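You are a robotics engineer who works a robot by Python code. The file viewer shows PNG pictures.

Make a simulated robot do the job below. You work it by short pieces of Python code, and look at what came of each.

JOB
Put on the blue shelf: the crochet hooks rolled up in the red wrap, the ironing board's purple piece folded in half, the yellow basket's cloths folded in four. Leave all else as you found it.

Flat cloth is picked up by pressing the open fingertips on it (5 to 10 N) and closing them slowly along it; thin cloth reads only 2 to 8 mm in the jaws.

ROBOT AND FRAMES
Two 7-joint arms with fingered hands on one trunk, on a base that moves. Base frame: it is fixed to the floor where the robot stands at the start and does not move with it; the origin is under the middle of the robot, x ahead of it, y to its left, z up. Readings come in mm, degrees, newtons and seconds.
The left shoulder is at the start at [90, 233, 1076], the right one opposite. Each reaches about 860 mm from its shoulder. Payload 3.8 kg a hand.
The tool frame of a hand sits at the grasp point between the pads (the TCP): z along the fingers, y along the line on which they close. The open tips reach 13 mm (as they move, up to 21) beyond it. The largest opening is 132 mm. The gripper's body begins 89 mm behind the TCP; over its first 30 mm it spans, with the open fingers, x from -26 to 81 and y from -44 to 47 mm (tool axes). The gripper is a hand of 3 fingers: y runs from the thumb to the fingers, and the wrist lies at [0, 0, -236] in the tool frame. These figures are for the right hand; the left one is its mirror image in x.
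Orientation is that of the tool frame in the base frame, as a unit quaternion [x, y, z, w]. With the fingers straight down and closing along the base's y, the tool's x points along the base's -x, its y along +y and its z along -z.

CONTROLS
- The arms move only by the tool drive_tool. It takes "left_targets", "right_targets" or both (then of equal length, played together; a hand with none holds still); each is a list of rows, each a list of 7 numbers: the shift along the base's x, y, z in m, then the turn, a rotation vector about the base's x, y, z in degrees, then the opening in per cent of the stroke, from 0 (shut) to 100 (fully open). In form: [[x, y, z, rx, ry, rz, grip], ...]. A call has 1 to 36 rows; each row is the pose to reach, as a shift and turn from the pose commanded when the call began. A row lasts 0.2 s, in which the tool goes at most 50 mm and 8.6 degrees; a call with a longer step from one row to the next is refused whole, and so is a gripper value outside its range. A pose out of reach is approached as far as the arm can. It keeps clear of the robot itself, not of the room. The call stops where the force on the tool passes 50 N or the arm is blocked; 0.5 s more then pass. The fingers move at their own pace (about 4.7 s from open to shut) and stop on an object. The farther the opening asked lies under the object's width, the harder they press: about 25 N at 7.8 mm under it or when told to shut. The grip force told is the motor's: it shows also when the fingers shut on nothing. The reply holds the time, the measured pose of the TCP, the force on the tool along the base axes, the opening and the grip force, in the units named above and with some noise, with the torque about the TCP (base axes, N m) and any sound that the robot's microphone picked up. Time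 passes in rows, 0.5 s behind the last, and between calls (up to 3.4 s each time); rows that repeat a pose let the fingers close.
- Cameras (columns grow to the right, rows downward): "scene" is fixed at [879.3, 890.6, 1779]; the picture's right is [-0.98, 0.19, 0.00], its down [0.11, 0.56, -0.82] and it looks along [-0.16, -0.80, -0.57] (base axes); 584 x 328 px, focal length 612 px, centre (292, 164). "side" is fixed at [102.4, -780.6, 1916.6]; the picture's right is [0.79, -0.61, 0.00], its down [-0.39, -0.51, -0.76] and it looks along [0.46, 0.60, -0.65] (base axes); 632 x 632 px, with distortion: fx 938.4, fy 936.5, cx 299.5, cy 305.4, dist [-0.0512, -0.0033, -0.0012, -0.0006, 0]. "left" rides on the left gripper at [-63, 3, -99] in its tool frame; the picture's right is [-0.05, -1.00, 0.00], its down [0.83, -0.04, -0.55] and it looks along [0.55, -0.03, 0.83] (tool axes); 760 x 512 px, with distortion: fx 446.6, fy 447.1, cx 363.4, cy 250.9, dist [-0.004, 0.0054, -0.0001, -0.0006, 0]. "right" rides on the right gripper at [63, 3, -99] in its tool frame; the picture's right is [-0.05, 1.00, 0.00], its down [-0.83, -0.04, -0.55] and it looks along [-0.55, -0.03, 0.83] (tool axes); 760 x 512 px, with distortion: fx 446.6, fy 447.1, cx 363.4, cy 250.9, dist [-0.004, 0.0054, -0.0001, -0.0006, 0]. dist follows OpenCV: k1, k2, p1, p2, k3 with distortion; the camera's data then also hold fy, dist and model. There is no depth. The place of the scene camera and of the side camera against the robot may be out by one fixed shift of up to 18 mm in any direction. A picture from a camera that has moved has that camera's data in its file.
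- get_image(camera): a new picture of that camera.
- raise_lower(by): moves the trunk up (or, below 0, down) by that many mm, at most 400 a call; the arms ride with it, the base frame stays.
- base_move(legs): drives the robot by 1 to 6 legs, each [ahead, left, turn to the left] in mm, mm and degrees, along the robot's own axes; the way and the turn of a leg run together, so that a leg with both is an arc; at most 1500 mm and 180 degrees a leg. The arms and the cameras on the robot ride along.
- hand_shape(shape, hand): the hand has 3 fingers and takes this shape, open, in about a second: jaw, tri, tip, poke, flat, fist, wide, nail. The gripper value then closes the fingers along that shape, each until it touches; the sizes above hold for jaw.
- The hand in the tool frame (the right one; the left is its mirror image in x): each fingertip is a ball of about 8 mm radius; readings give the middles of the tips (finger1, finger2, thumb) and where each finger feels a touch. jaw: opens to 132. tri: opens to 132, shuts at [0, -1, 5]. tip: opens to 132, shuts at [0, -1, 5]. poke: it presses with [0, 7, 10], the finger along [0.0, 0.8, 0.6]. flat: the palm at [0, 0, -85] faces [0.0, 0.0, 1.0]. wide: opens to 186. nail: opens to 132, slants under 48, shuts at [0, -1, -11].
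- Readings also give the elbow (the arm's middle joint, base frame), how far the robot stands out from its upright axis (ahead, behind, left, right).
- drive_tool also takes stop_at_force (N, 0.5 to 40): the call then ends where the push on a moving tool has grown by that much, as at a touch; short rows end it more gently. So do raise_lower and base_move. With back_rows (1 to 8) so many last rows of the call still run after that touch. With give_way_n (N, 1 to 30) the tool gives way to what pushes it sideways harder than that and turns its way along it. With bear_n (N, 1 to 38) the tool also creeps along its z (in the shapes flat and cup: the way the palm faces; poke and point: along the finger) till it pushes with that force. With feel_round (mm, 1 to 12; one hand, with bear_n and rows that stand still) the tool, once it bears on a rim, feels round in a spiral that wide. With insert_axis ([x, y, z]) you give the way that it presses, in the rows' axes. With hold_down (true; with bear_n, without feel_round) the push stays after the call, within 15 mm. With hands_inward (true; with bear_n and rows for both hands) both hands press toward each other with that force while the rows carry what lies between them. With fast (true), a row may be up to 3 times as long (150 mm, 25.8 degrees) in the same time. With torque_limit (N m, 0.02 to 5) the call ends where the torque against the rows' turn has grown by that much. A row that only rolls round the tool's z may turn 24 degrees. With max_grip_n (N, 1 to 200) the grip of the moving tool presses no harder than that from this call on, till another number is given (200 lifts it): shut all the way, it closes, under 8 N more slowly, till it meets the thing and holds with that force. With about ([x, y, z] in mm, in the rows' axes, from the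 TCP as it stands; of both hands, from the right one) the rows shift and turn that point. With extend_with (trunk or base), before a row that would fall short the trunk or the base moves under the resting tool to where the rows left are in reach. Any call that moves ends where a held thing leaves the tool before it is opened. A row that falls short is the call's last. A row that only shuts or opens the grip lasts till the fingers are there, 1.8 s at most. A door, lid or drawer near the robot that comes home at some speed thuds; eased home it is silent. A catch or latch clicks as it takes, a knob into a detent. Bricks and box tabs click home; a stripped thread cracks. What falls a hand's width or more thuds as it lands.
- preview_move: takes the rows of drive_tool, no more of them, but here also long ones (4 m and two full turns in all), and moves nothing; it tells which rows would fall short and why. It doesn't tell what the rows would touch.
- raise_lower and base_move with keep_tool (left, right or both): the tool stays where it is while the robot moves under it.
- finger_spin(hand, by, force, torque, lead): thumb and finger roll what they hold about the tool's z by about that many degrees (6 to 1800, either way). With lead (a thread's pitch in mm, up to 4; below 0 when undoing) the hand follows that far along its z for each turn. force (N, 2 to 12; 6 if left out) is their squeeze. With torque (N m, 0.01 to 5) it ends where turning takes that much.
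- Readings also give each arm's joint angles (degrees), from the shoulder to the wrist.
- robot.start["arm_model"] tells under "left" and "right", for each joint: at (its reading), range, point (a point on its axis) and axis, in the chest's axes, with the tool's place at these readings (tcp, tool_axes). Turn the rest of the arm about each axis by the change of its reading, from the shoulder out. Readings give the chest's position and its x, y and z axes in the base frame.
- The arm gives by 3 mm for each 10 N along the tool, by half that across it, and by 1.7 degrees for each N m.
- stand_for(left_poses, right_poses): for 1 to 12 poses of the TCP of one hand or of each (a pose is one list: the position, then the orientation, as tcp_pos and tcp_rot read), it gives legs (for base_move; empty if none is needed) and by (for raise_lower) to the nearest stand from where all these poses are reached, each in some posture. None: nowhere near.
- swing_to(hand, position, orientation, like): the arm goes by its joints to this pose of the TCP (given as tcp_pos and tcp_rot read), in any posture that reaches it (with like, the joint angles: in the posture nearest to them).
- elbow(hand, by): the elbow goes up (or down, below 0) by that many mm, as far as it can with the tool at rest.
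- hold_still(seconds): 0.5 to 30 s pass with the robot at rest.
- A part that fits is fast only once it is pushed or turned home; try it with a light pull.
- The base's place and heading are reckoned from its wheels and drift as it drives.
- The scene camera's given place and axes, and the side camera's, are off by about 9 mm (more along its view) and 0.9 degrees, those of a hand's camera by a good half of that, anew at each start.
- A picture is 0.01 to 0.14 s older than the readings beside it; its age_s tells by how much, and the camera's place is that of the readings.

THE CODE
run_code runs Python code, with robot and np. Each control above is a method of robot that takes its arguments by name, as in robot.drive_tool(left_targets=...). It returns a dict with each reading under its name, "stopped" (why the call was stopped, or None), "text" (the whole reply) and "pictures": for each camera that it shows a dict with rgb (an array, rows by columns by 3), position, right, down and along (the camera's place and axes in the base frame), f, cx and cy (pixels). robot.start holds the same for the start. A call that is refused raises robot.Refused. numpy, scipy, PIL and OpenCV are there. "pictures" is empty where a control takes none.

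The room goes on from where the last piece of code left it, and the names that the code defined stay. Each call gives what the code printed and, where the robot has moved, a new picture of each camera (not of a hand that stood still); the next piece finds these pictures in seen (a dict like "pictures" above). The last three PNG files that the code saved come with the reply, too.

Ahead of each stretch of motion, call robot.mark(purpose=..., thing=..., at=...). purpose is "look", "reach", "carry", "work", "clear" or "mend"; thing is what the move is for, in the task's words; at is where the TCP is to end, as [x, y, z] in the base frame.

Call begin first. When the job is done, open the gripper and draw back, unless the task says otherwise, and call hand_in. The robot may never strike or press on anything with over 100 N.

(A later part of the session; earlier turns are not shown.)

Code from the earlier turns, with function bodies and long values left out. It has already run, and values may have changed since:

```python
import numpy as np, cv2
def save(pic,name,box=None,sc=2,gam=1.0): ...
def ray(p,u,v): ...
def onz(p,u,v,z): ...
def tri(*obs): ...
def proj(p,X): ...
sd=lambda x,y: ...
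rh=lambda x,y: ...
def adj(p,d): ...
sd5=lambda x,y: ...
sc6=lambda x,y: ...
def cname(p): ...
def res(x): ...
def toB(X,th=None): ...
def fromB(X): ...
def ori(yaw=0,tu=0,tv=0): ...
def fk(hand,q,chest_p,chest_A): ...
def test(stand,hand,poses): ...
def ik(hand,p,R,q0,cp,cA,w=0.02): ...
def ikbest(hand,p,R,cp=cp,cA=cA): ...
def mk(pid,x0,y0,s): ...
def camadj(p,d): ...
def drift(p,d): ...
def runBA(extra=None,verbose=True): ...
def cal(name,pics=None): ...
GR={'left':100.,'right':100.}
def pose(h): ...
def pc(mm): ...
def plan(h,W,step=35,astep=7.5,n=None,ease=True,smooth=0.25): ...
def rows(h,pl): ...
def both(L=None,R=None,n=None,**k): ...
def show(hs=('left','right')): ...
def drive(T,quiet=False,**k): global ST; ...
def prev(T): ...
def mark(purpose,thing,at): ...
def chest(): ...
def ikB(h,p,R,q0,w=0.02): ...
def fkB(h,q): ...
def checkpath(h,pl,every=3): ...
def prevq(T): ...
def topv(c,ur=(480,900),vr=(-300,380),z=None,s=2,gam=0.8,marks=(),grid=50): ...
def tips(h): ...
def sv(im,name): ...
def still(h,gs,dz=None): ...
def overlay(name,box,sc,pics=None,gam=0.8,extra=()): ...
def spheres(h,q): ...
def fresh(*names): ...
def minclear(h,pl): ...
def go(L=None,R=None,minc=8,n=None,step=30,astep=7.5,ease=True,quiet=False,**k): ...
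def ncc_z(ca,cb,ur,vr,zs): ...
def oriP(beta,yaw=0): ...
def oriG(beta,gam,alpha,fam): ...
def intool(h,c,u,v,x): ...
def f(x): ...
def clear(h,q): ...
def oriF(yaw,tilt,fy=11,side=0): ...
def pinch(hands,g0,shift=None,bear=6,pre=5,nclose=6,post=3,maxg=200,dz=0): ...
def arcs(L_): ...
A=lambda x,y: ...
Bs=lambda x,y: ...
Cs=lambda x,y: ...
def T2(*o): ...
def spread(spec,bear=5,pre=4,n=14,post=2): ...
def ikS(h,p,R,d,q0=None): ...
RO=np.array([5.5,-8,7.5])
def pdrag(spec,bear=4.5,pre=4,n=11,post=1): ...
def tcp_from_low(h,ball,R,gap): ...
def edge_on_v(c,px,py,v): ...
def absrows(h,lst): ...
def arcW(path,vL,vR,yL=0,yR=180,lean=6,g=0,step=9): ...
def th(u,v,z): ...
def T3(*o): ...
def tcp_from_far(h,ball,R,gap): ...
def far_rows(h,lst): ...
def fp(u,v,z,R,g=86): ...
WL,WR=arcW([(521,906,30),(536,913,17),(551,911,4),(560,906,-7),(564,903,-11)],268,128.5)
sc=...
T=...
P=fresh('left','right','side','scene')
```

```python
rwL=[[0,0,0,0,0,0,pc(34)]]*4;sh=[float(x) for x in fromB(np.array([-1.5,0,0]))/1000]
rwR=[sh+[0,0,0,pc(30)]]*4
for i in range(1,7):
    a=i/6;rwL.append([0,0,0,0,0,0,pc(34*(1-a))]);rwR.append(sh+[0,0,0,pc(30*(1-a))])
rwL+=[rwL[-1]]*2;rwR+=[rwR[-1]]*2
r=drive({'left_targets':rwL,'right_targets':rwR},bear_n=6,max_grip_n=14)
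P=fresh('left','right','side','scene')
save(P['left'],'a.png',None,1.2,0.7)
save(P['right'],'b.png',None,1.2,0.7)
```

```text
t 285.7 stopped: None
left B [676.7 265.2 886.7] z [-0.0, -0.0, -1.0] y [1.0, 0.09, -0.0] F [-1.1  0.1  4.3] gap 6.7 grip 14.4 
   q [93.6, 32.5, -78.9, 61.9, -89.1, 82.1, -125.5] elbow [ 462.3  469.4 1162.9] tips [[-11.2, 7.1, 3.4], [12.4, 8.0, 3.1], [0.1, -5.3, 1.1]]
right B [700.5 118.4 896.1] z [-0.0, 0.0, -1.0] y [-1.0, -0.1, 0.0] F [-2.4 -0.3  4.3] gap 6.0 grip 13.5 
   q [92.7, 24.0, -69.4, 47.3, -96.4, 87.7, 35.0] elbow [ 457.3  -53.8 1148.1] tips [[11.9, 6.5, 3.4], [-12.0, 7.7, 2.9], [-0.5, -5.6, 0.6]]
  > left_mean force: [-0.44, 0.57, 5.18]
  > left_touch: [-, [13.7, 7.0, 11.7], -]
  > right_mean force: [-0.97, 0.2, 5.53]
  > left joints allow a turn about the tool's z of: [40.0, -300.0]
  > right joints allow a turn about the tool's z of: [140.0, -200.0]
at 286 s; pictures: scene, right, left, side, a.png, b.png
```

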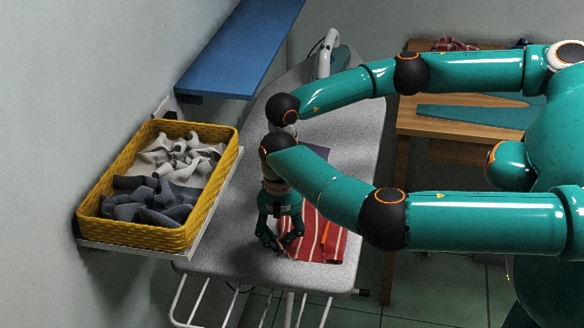

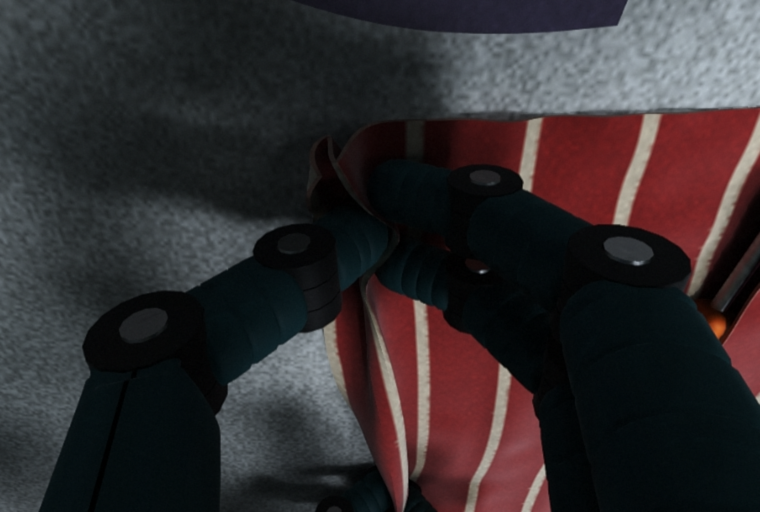

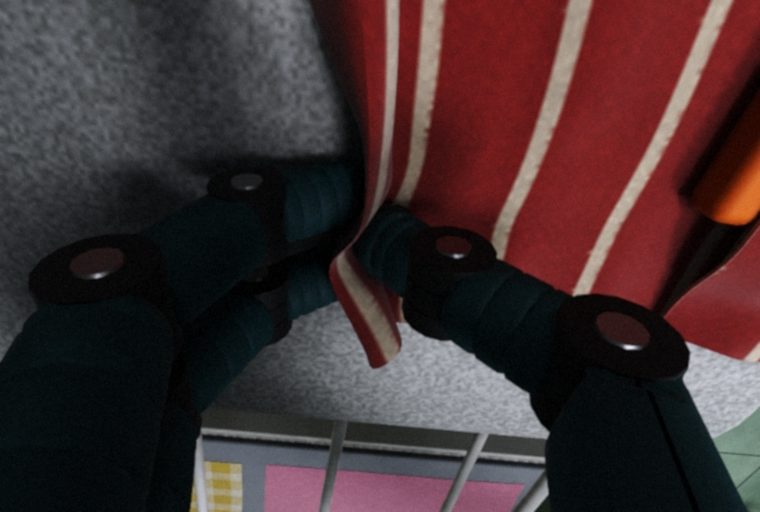

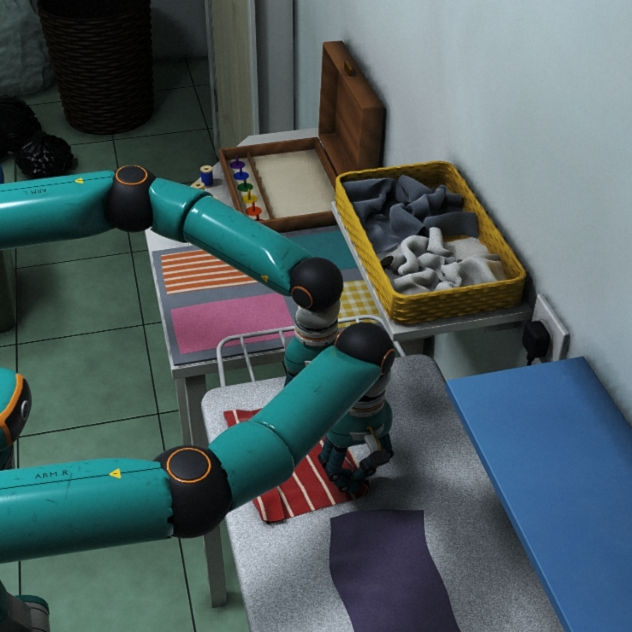

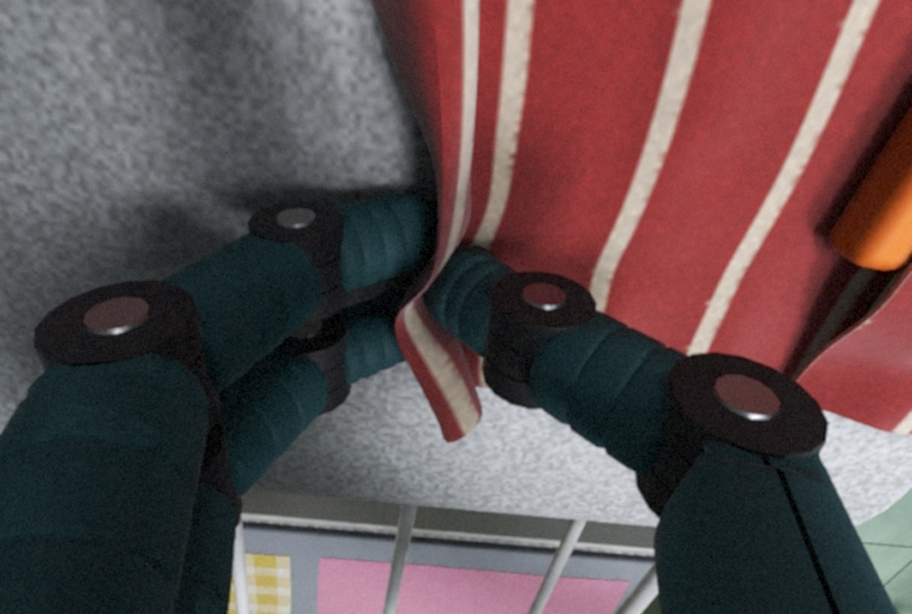

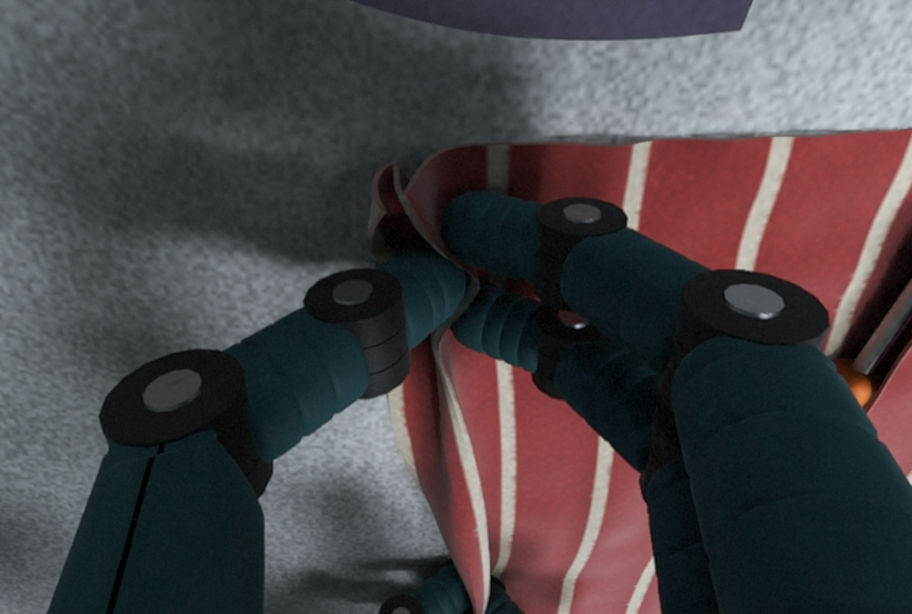

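```python
mark('work','red wrap',[703,266,900])
r=go(L=[([682,265,895],ori(4),0,6),([703,265.5,899],ori(0),0,7)],R=[([702,118.4,903],ori(185),0,6),([708.5,118.5,907],ori(180),0,2)],step=7)
P=fresh('left','right','side','scene')
save(P['scene'],'c.png',(250,175,370,275),8,0.8)
sv(np.hstack([topv(cal('left',P),ur=(520,760),vr=(60,320),s=2.5,z=884,grid=20),topv(cal('right',P),ur=(520,760),vr=(60,320),s=2.5,z=889,grid=20)]),'b.png')
```

```text
left clear (22, 'fore', 'basket', 6) ikerr 0.0
right clear (60, 'fore', 'blue', 5) ikerr 0.0
t 287.3 stopped: None
left B [703.9 265.1 897.2] z [0.0, -0.0, -1.0] y [1.0, 0.0, 0.0] F [-0.7 -0.1  0.3] gap 6.1 grip 13.8 
   q [95.3, 28.2, -78.4, 50.4, -88.1, 83.4, -137.7] elbow [ 465.1  443.2 1166. ] tips [[-11.2, 7.1, 3.4], [12.4, 8.0, 3.1], [0.1, -5.3, 1.1]]
right B [709.4 118.1 905.5] z [0.01, 0.0, -1.0] y [-1.0, -0.0, -0.01] F [-0.5  0.3  0. ] gap 5.9 grip 14.3 
   q [93.9, 23.2, -69.1, 44.5, -96.4, 87.8, 38.8] elbow [ 458.3  -46.5 1154.1] tips [[11.9, 6.5, 3.4], [-12.0, 7.7, 2.9], [-0.5, -5.6, 0.6]]
  > left joints allow a turn about the tool's z of: [30.0, -310.0]
  > right joints allow a turn about the tool's z of: [130.0, -210.0]
at 287 s; pictures: scene, right, left, side, c.png, b.png
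```

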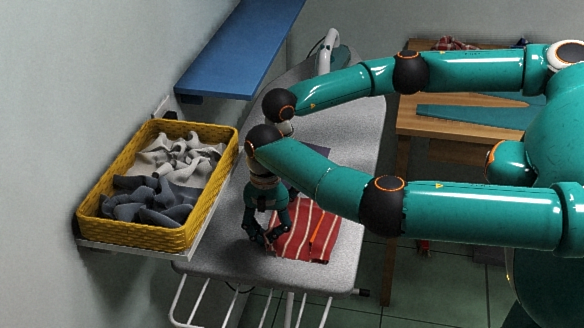

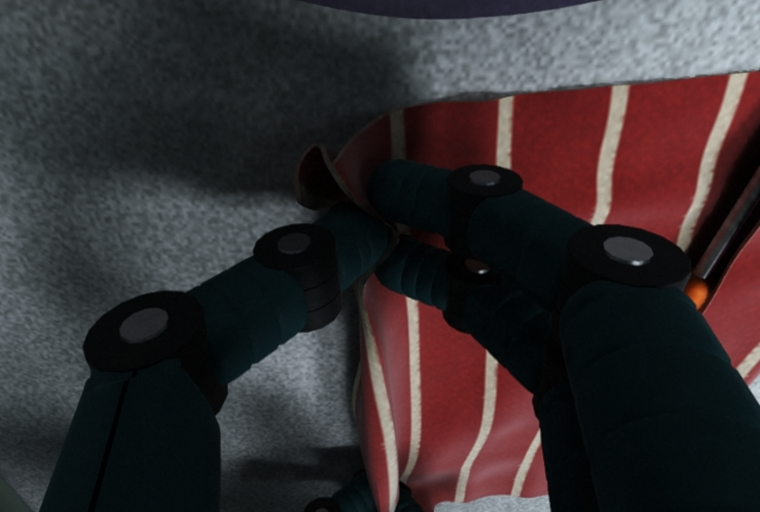

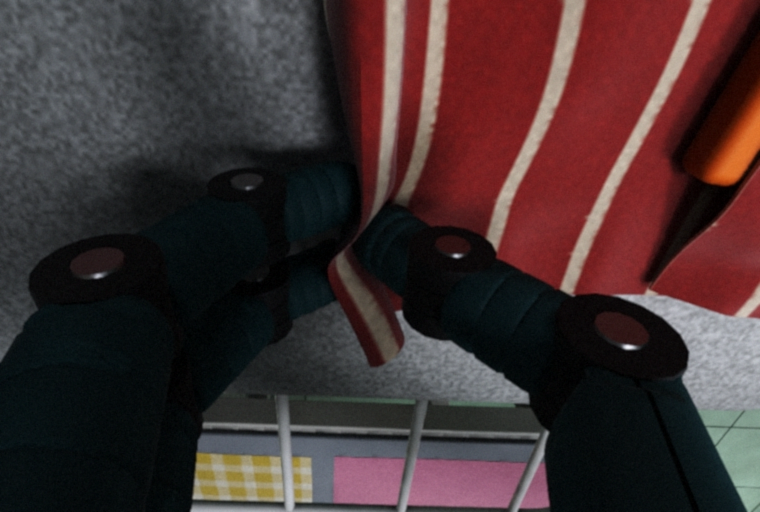

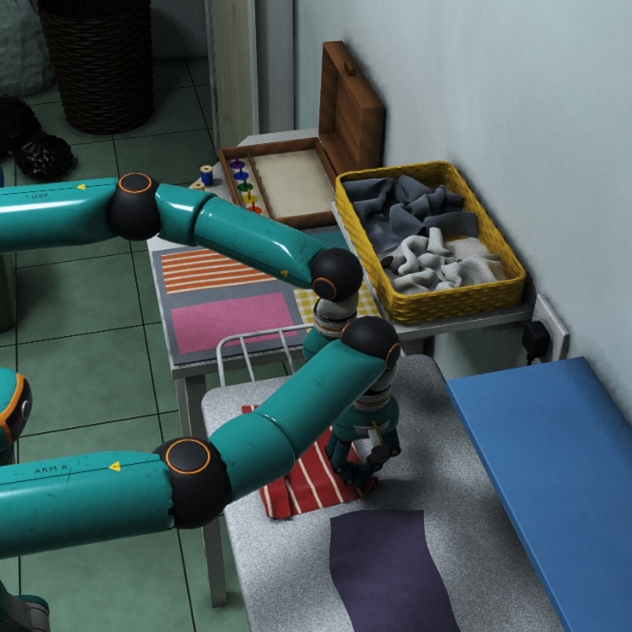

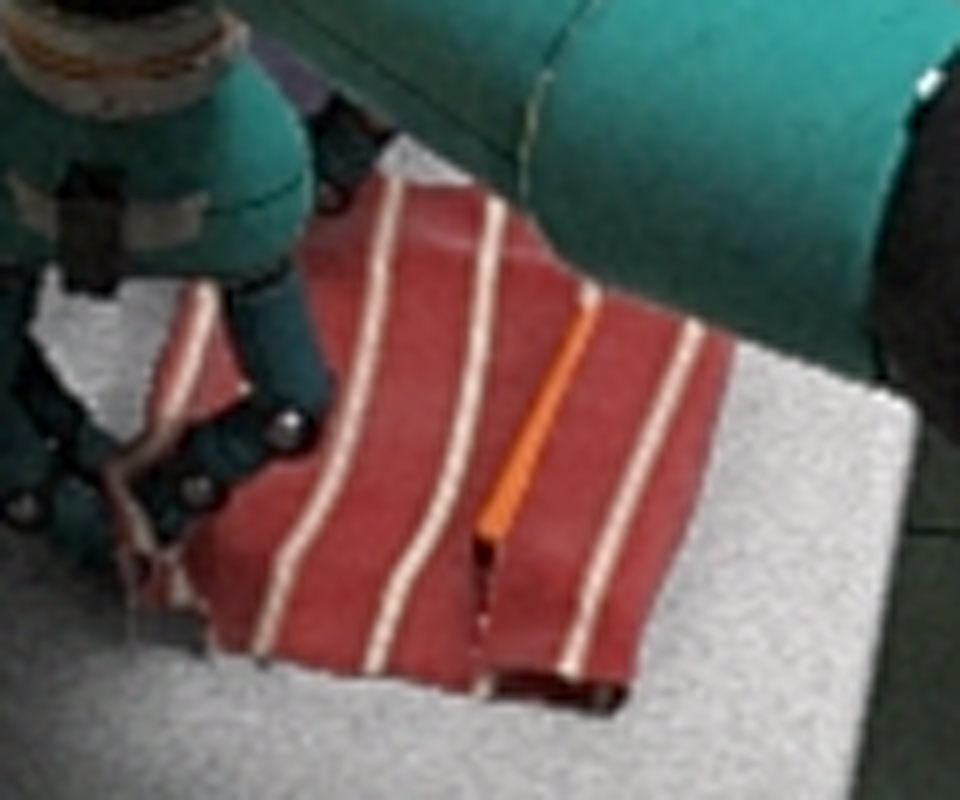

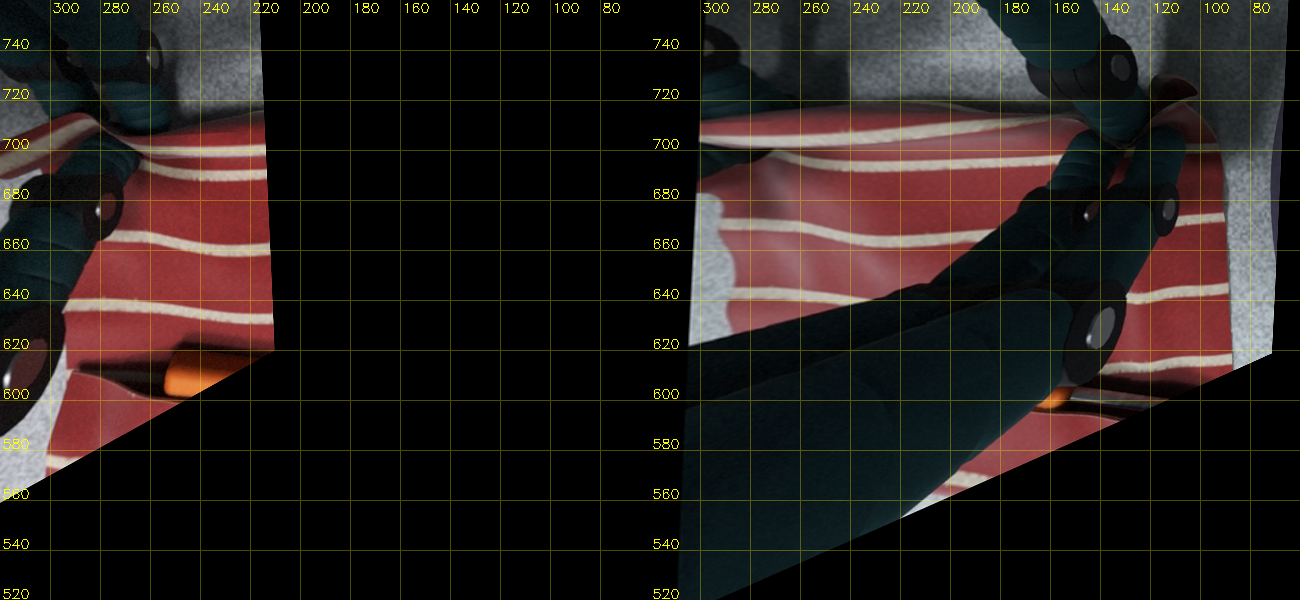

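```python
WL,WR=arcW([(689,923,0),(656,955,3),(612,966,10),(573,956,20),(546,931,31),(531,908,38),(526,899,40)],265.5,126.5,lean=0,step=16)
WL[-1]=WL[-1][:3]+(7,);WR[-1]=WR[-1][:3]+(7,)
mark('work','red wrap',[523,266,903])
r=go(L=WL,R=WR,step=16,astep=6)
P=fresh('left','right','side','scene')
save(P['scene'],'c.png',(280,175,400,275),8,0.8)
save(P['side'],'a.png',(170,380,370,550),5,0.8)
```

```text
left clear (25, 'fore', 'basket', 0) ikerr 0.0
right clear (62, 'hand', 'bshelf', 0) ikerr 0.0
t 291.2 stopped: None
left B [522.4 265.6 902.9] z [0.64, -0.0, -0.77] y [0.77, -0.0, 0.64] F [-2.7  1.4  1.1] gap 5.9 grip 13.8 
   q [90.3, 45.7, -91.2, 134.2, -143.5, 91.8, -65.7] elbow [ 443.3  545.1 1164. ] tips [[-11.2, 7.1, 3.4], [11.7, 8.0, 4.0], [0.1, -5.3, 1.1]]
right B [528.4 118.9 909.5] z [0.64, -0.0, -0.77] y [-0.77, 0.01, -0.64] F [-0.   0.5  0.2] gap 5.9 grip 13.8 
   q [82.9, 43.7, -80.9, 131.8, -144.0, 95.7, 105.3] elbow [ 427.8 -173.9 1126. ] tips [[11.9, 6.5, 3.4], [-12.0, 7.7, 2.9], [-0.5, -5.6, 0.6]]
  > left joints allow a turn about the tool's z of: [170.0, -270.0]
  > right joints allow a turn about the tool's z of: [100.0, -350.0]
at 291 s; pictures: scene, right, left, side, c.png, a.png
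```

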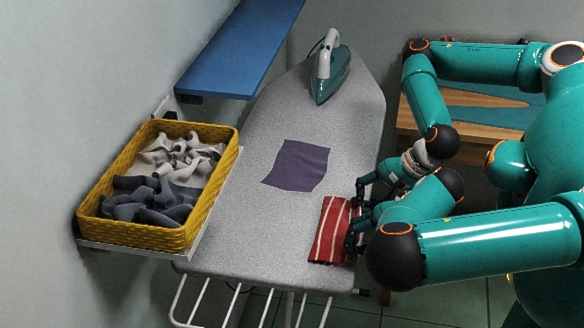

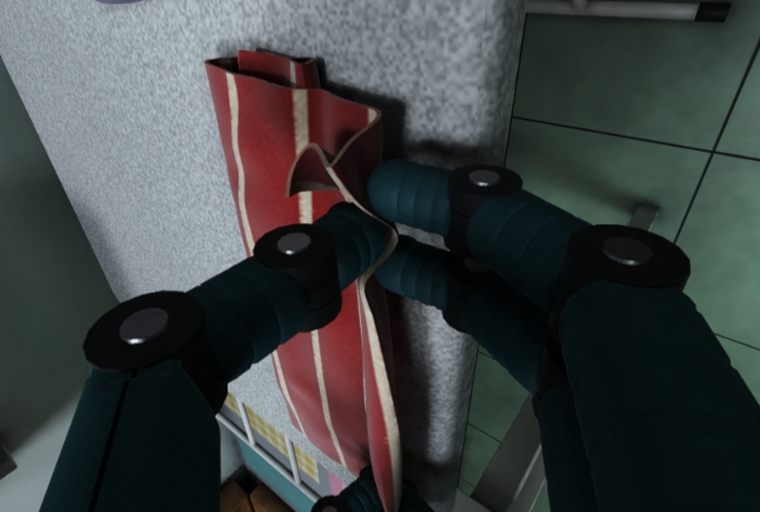

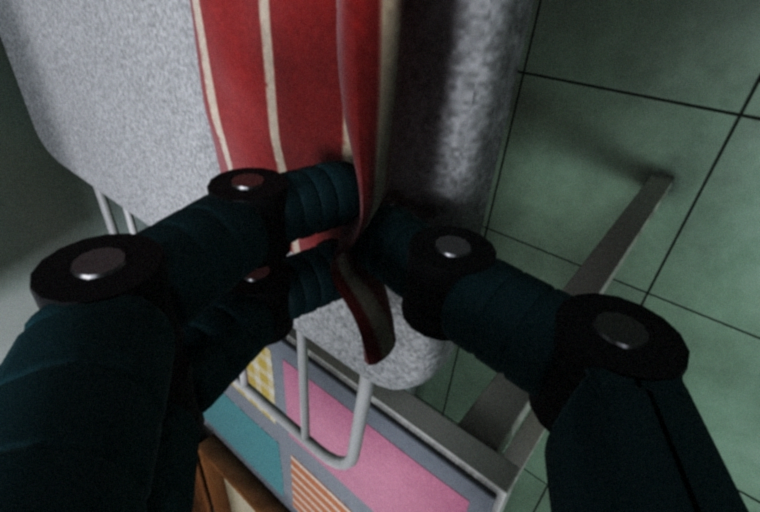

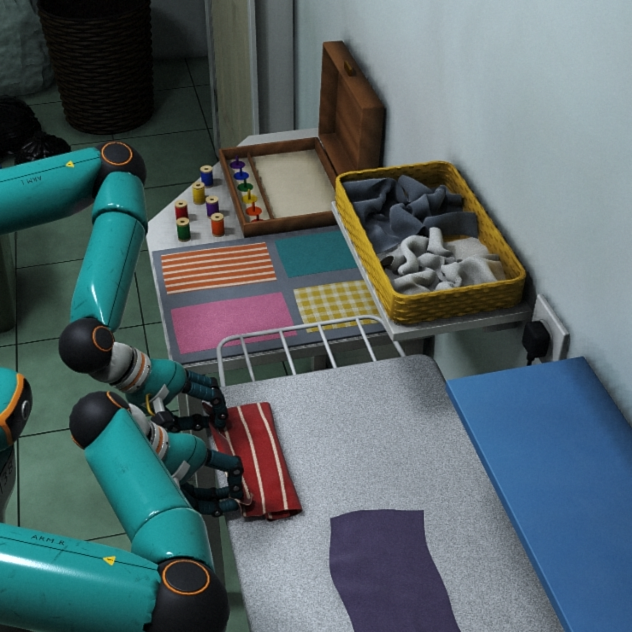

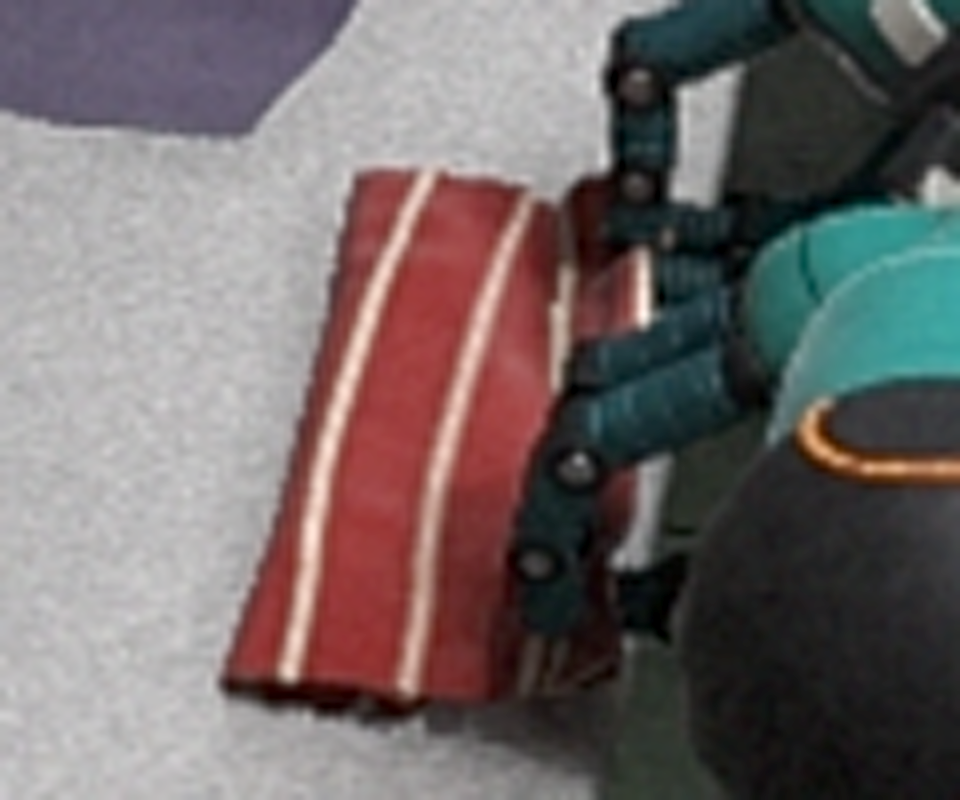

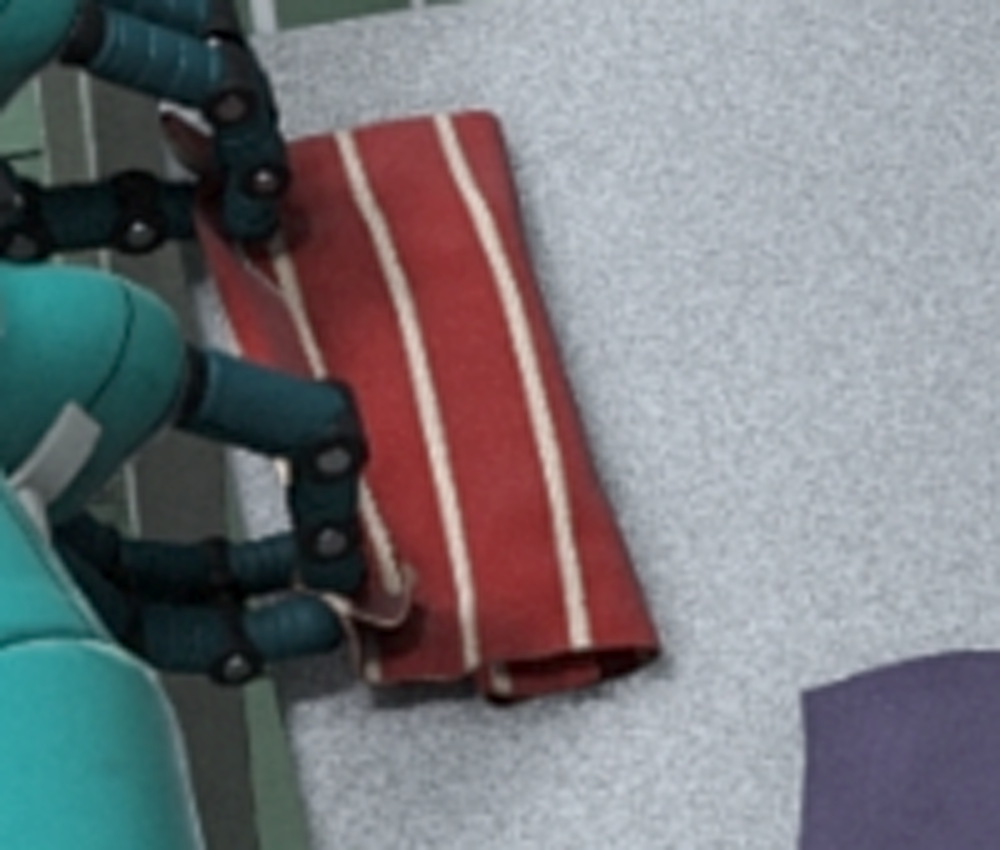

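```python
sc=[(520,893,9,42),(517,891,15,42),(512,889,21,41),(505,885,27,38),(499,881,33,34),(495,878,39,31),(493,877,45,29),(492,876,50,28)]
T={'left_targets':absrows('left',[(tcp_from_low('left',[u,265.5,z],ori(0,t),g),ori(0,t),pc(g)) for u,z,g,t in sc]),
   'right_targets':absrows('right',[(tcp_from_low('right',np.array([u,126.5,z])+RO,ori(180,t),g),ori(180,t),pc(g)) for u,z,g,t in sc])}
for u,z,g,t in sc: print('upper',round(u+(g+17)*np.cos(np.radians(t))),round(z+(g+17)*np.sin(np.radians(t))),end='; ')
t=robot.preview_move(**T)['text'];print(t[:100])
mark('clear','red wrap',[520,266,896])
r=drive(T)
P=fresh('left','right','side','scene')
save(P['scene'],'c.png',(280,175,400,275),8,0.8)
save(P['side'],'a.png',(170,380,370,550),5,0.8)
```

```text
upper 539 910; upper 541 912; upper 541 914; upper 540 912; upper 540 909; upper 543 907; upper 547 907; upper 551 907; every row is in reach
left fingertips at the last pose, as now bent (base frame): [[585.0, 21.0, 896
t 293.9 stopped: None
left B [519.9 266.  895.2] z [0.47, 0.0, -0.88] y [0.88, -0.0, 0.47] F [-2.2  1.2  0.8] gap 48.3 grip 0.0 
   q [91.0, 48.0, -86.7, 128.6, -127.9, 84.1, -74.1] elbow [ 439.1  554.1 1174.8] tips [[-11.1, 33.1, 5.5], [12.8, 32.4, 5.9], [-0.1, -32.4, 3.2]]
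right B [524.1 118.1 903.6] z [0.47, -0.0, -0.88] y [-0.88, -0.0, -0.47] F [-0.3  0.3  0. ] gap 48.9 grip 0.0 
   q [83.7, 45.2, -76.7, 126.9, -129.5, 90.7, 99.0] elbow [ 427.1 -179.7 1137.2] tips [[12.0, 32.1, 4.6], [-12.6, 32.4, 4.9], [0.1, -34.3, 4.2]]
  > left joints allow a turn about the tool's z of: [150.0, -280.0]
  > right joints allow a turn about the tool's z of: [100.0, -330.0]
at 294 s; pictures: scene, right, left, side, c.png, a.png
```

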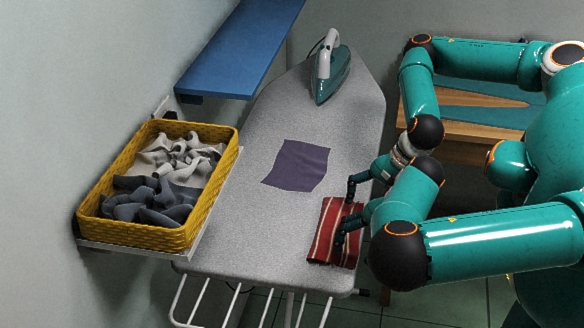

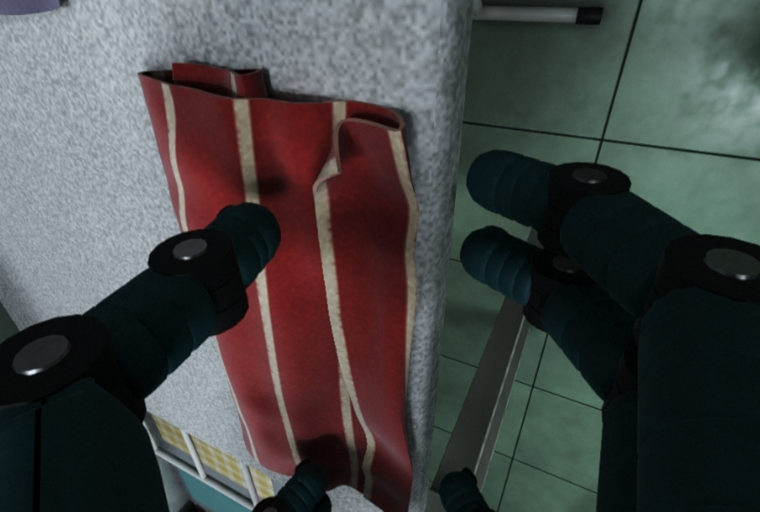

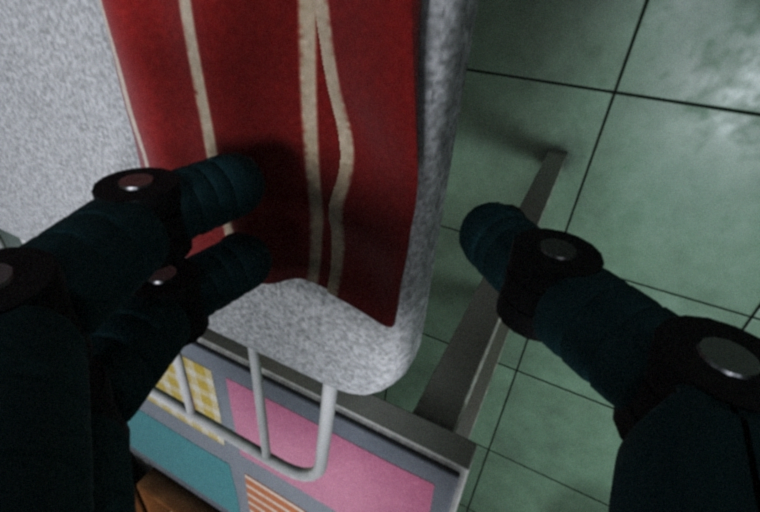

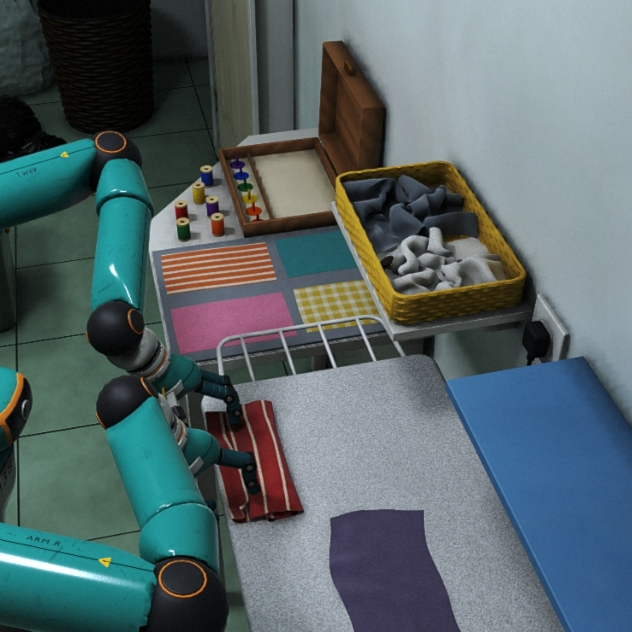

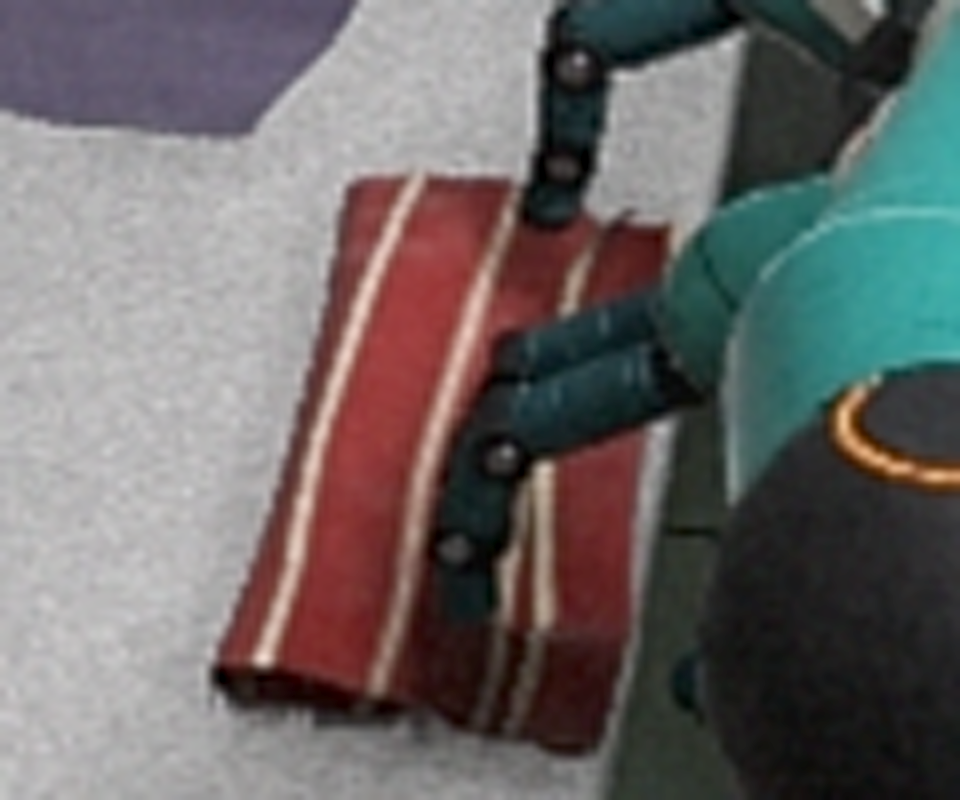

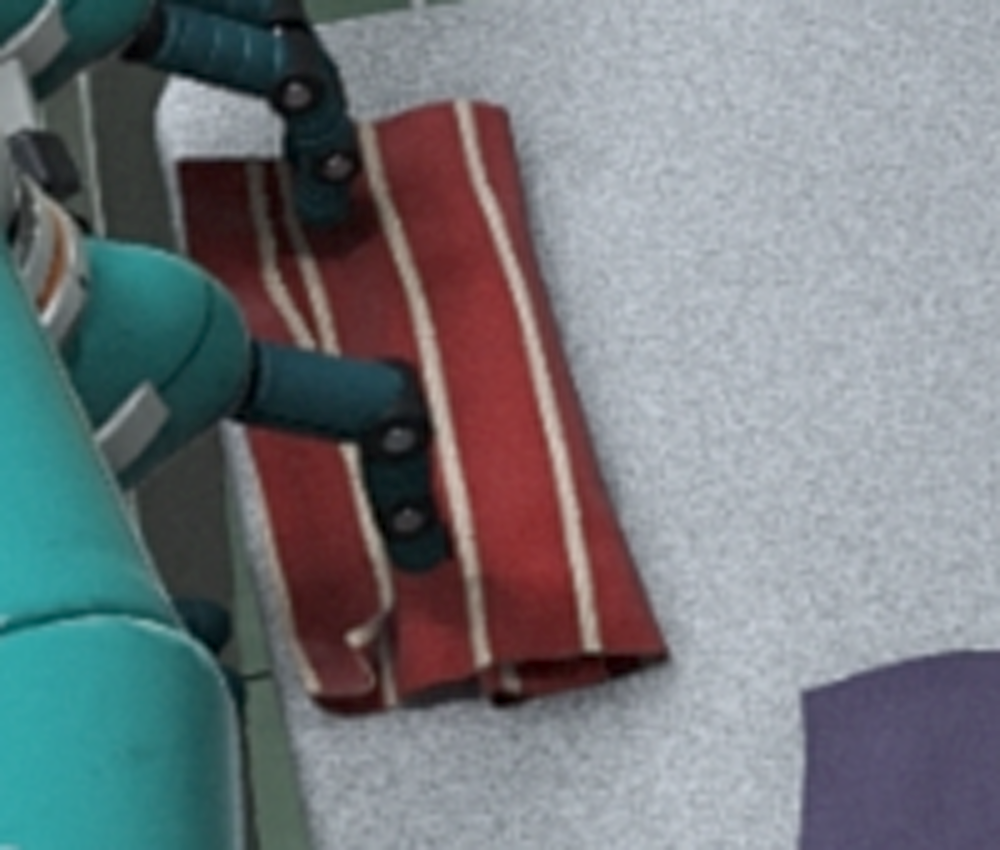

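```python
cl,cr,cs,cc=cal('left',P),cal('right',P),cal('side',P),cal('scene',P)
sv(np.hstack([topv(cl,ur=(480,660),vr=(60,320),s=2.6,z=881,grid=20,marks=tips('left')),topv(cr,ur=(480,660),vr=(60,320),s=2.6,z=888.5,grid=20,marks=tips('right'))]),'b.png')
sv(np.hstack([topv(cs,ur=(480,660),vr=(60,320),s=2.6,z=888,grid=20),topv(cc,ur=(480,660),vr=(60,320),s=2.6,z=888,grid=20)]),'c.png')
```

```text
at 294 s; pictures: b.png, c.png
```

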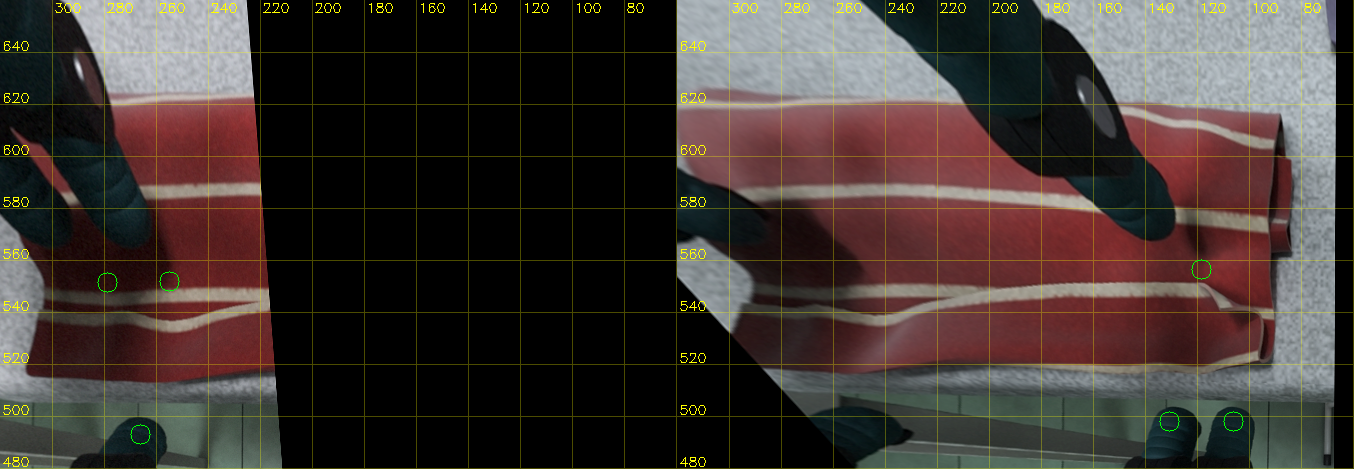

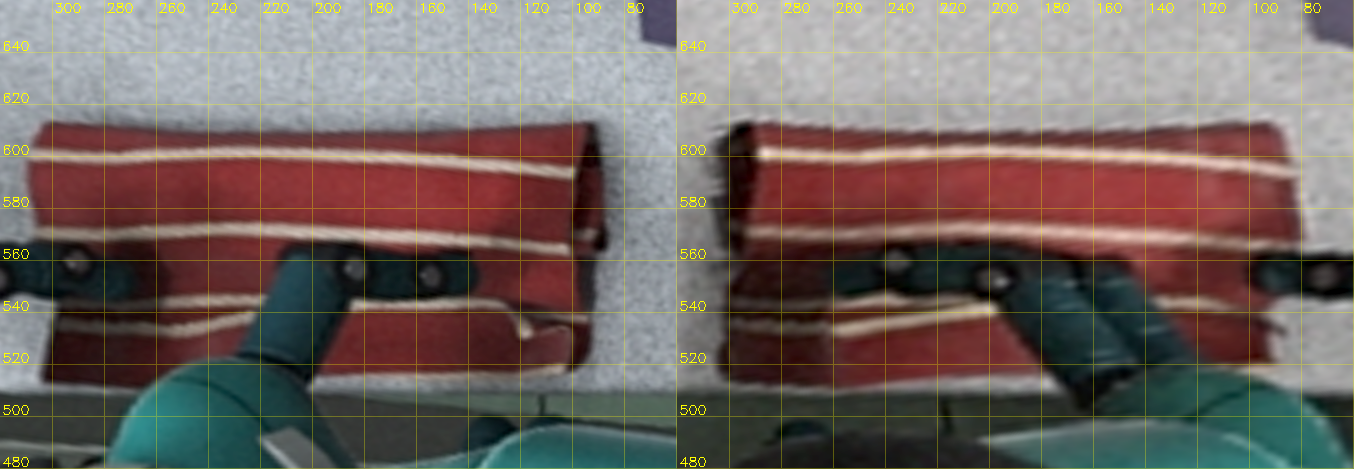

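```python
def farpath(h,v,pts,yaw,lean,g=50):
    out=[]
    for u,z,t in pts:
        R=ori(yaw,t,lean);b=np.array([u,v,z],float)+(RO if h=='right' else 0)
        out.append((tcp_from_far(h,b,R,g),R,pc(g)))
    return out
def peel(u0,z0): return [(u0+12,903,27),(u0+3,896,26),(u0,889,25),(u0-0.5,z0,25),(u0-2,z0,25),(u0-(u0-514)*.33,z0,24),(u0-(u0-514)*.66,z0,23),(514,z0,22),(509,z0-1.5,21),(505,z0-5.5,20),(503,z0-11,19),(501.5,z0-19,18)]
lL=farpath('left',256,peel(532,887.6),0,-6);lR=farpath('right',134,peel(539,886.2),180,6)
T={'left_targets':absrows('left',lL),'right_targets':absrows('right',lR)}
t=robot.preview_move(**T)['text'];print(t[:100])
mark('work','red wrap',lL[-1][0])
T1={k:v[:8] for k,v in T.items()}
r=drive(T1)
P=fresh('left','right','side','scene')
save(P['side'],'a.png',(170,380,370,550),5,0.8)
```

```text
every row is in reach
left fingertips at the last pose, as now bent (base frame): [[557.0, 22.0, 870
t 295.9 stopped: None
left B [480.6 255.9 880.2] z [0.38, -0.1, -0.92] y [0.92, 0.02, 0.38] F [-1.7  0.9  1.1] gap 48.8 grip 0.1 
   q [87.1, 49.8, -85.3, 132.9, -127.2, 79.6, -71.9] elbow [ 431.4  569.4 1160. ] tips [[-11.1, 33.1, 5.5], [12.8, 32.4, 5.9], [0.5, -34.1, 4.0]]
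right B [487.6 125.9 885.9] z [0.37, 0.1, -0.92] y [-0.93, 0.02, -0.37] F [-0.   0.3  0.1] gap 49.1 grip 0.1 
   q [78.8, 47.3, -74.4, 130.7, -127.3, 85.9, 99.8] elbow [ 414.1 -197.  1118.9] tips [[12.0, 32.1, 4.6], [-12.6, 32.4, 4.9], [0.1, -34.3, 4.2]]
  > left joints allow a turn about the tool's z of: [160.0, -280.0]
  > right joints allow a turn about the tool's z of: [100.0, -340.0]
at 296 s; pictures: scene, right, left, side, a.png
```

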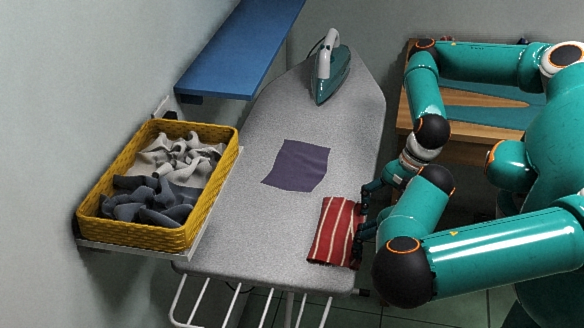

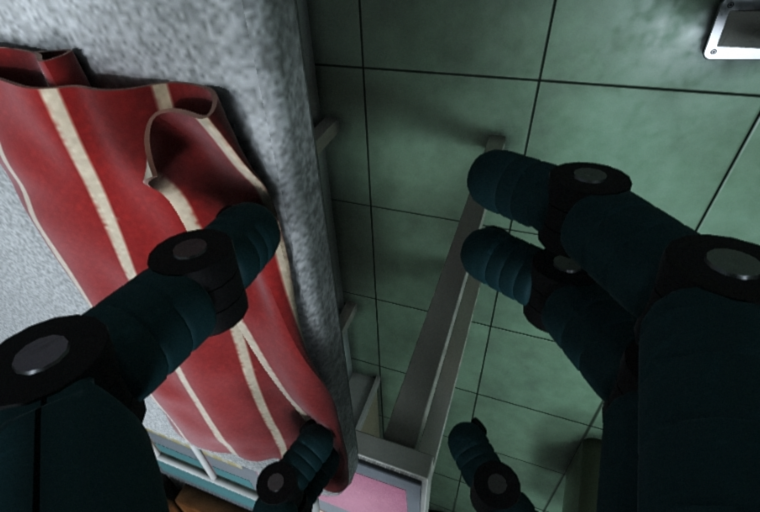

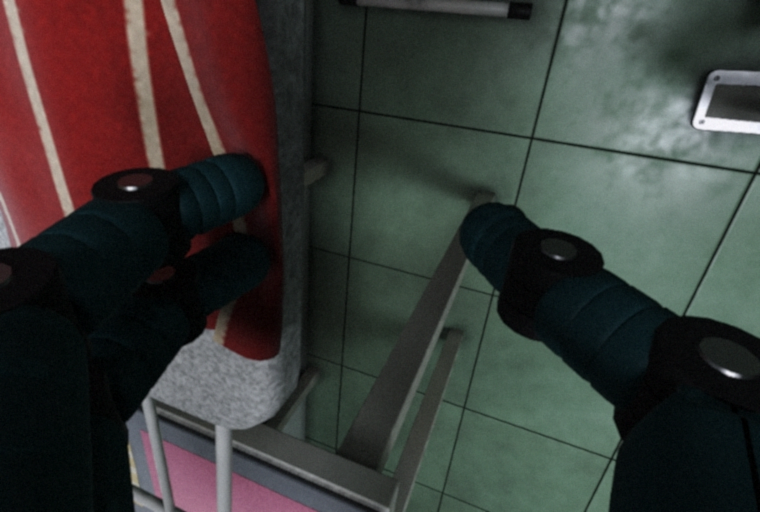

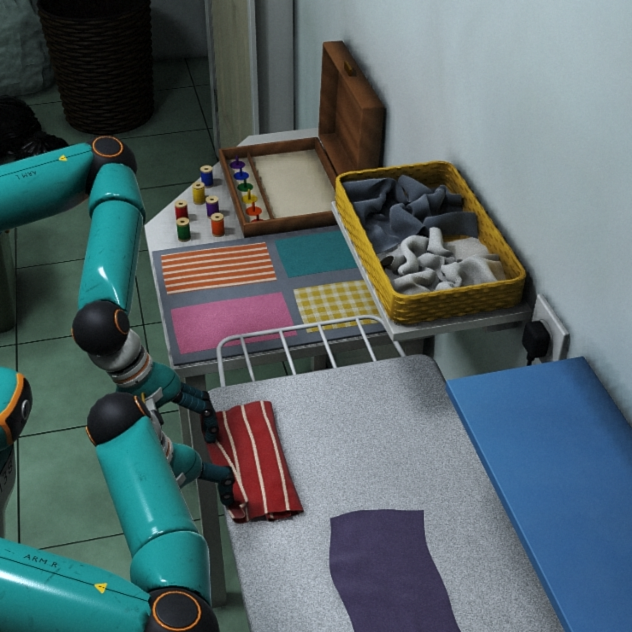

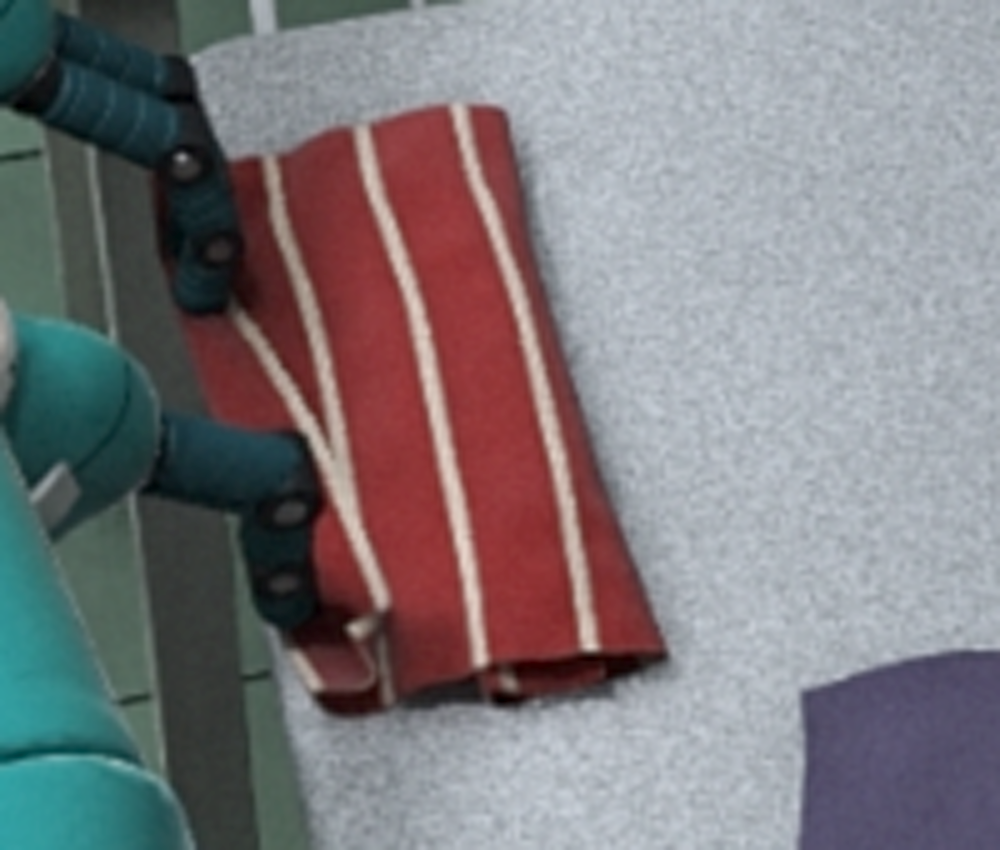

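```python
mark('mend','red wrap',[487,130,885])
l=farpath('right',137,[(518,894,22),(530,896,22),(538,893,22),(538.5,888.5,22)],180,6)
r=drive({'right_targets':absrows('right',l)},quiet=True)
r=pdrag({'right':([-24,0,0],0,GR['right'],GR['right'])},bear=2.5,pre=4,n=6,post=0)
print(tips('right'),tips('left'))
P=fresh('left','right','side','scene')
save(P['side'],'a.png',(170,380,370,550),5,0.8)
```

```text
t 299.6 stopped: None
right B [491.4 130.3 881.8] z [0.37, 0.11, -0.92] y [-0.93, 0.02, -0.37] F [1.7 0.2 3.9] gap 51.6 grip 0.2 
   q [79.2, 46.7, -75.0, 129.3, -127.3, 85.1, 99.1] elbow [ 417.  -193.7 1118. ] tips [[12.0, 32.1, 4.6], [-12.6, 32.4, 4.9], [-0.1, -37.5, 5.1]]
  > right joints allow a turn about the tool's z of: [100.0, -340.0]
[[463.6 119.4 864.4]
 [462.8 143.8 866.6]
 [528.1 130.4 891.1]] [[513.2 245.  888.6]
 [513.1 268.8 885.5]
 [450.7 255.2 863.3]]
at 300 s; pictures: scene, right, side, a.png
```

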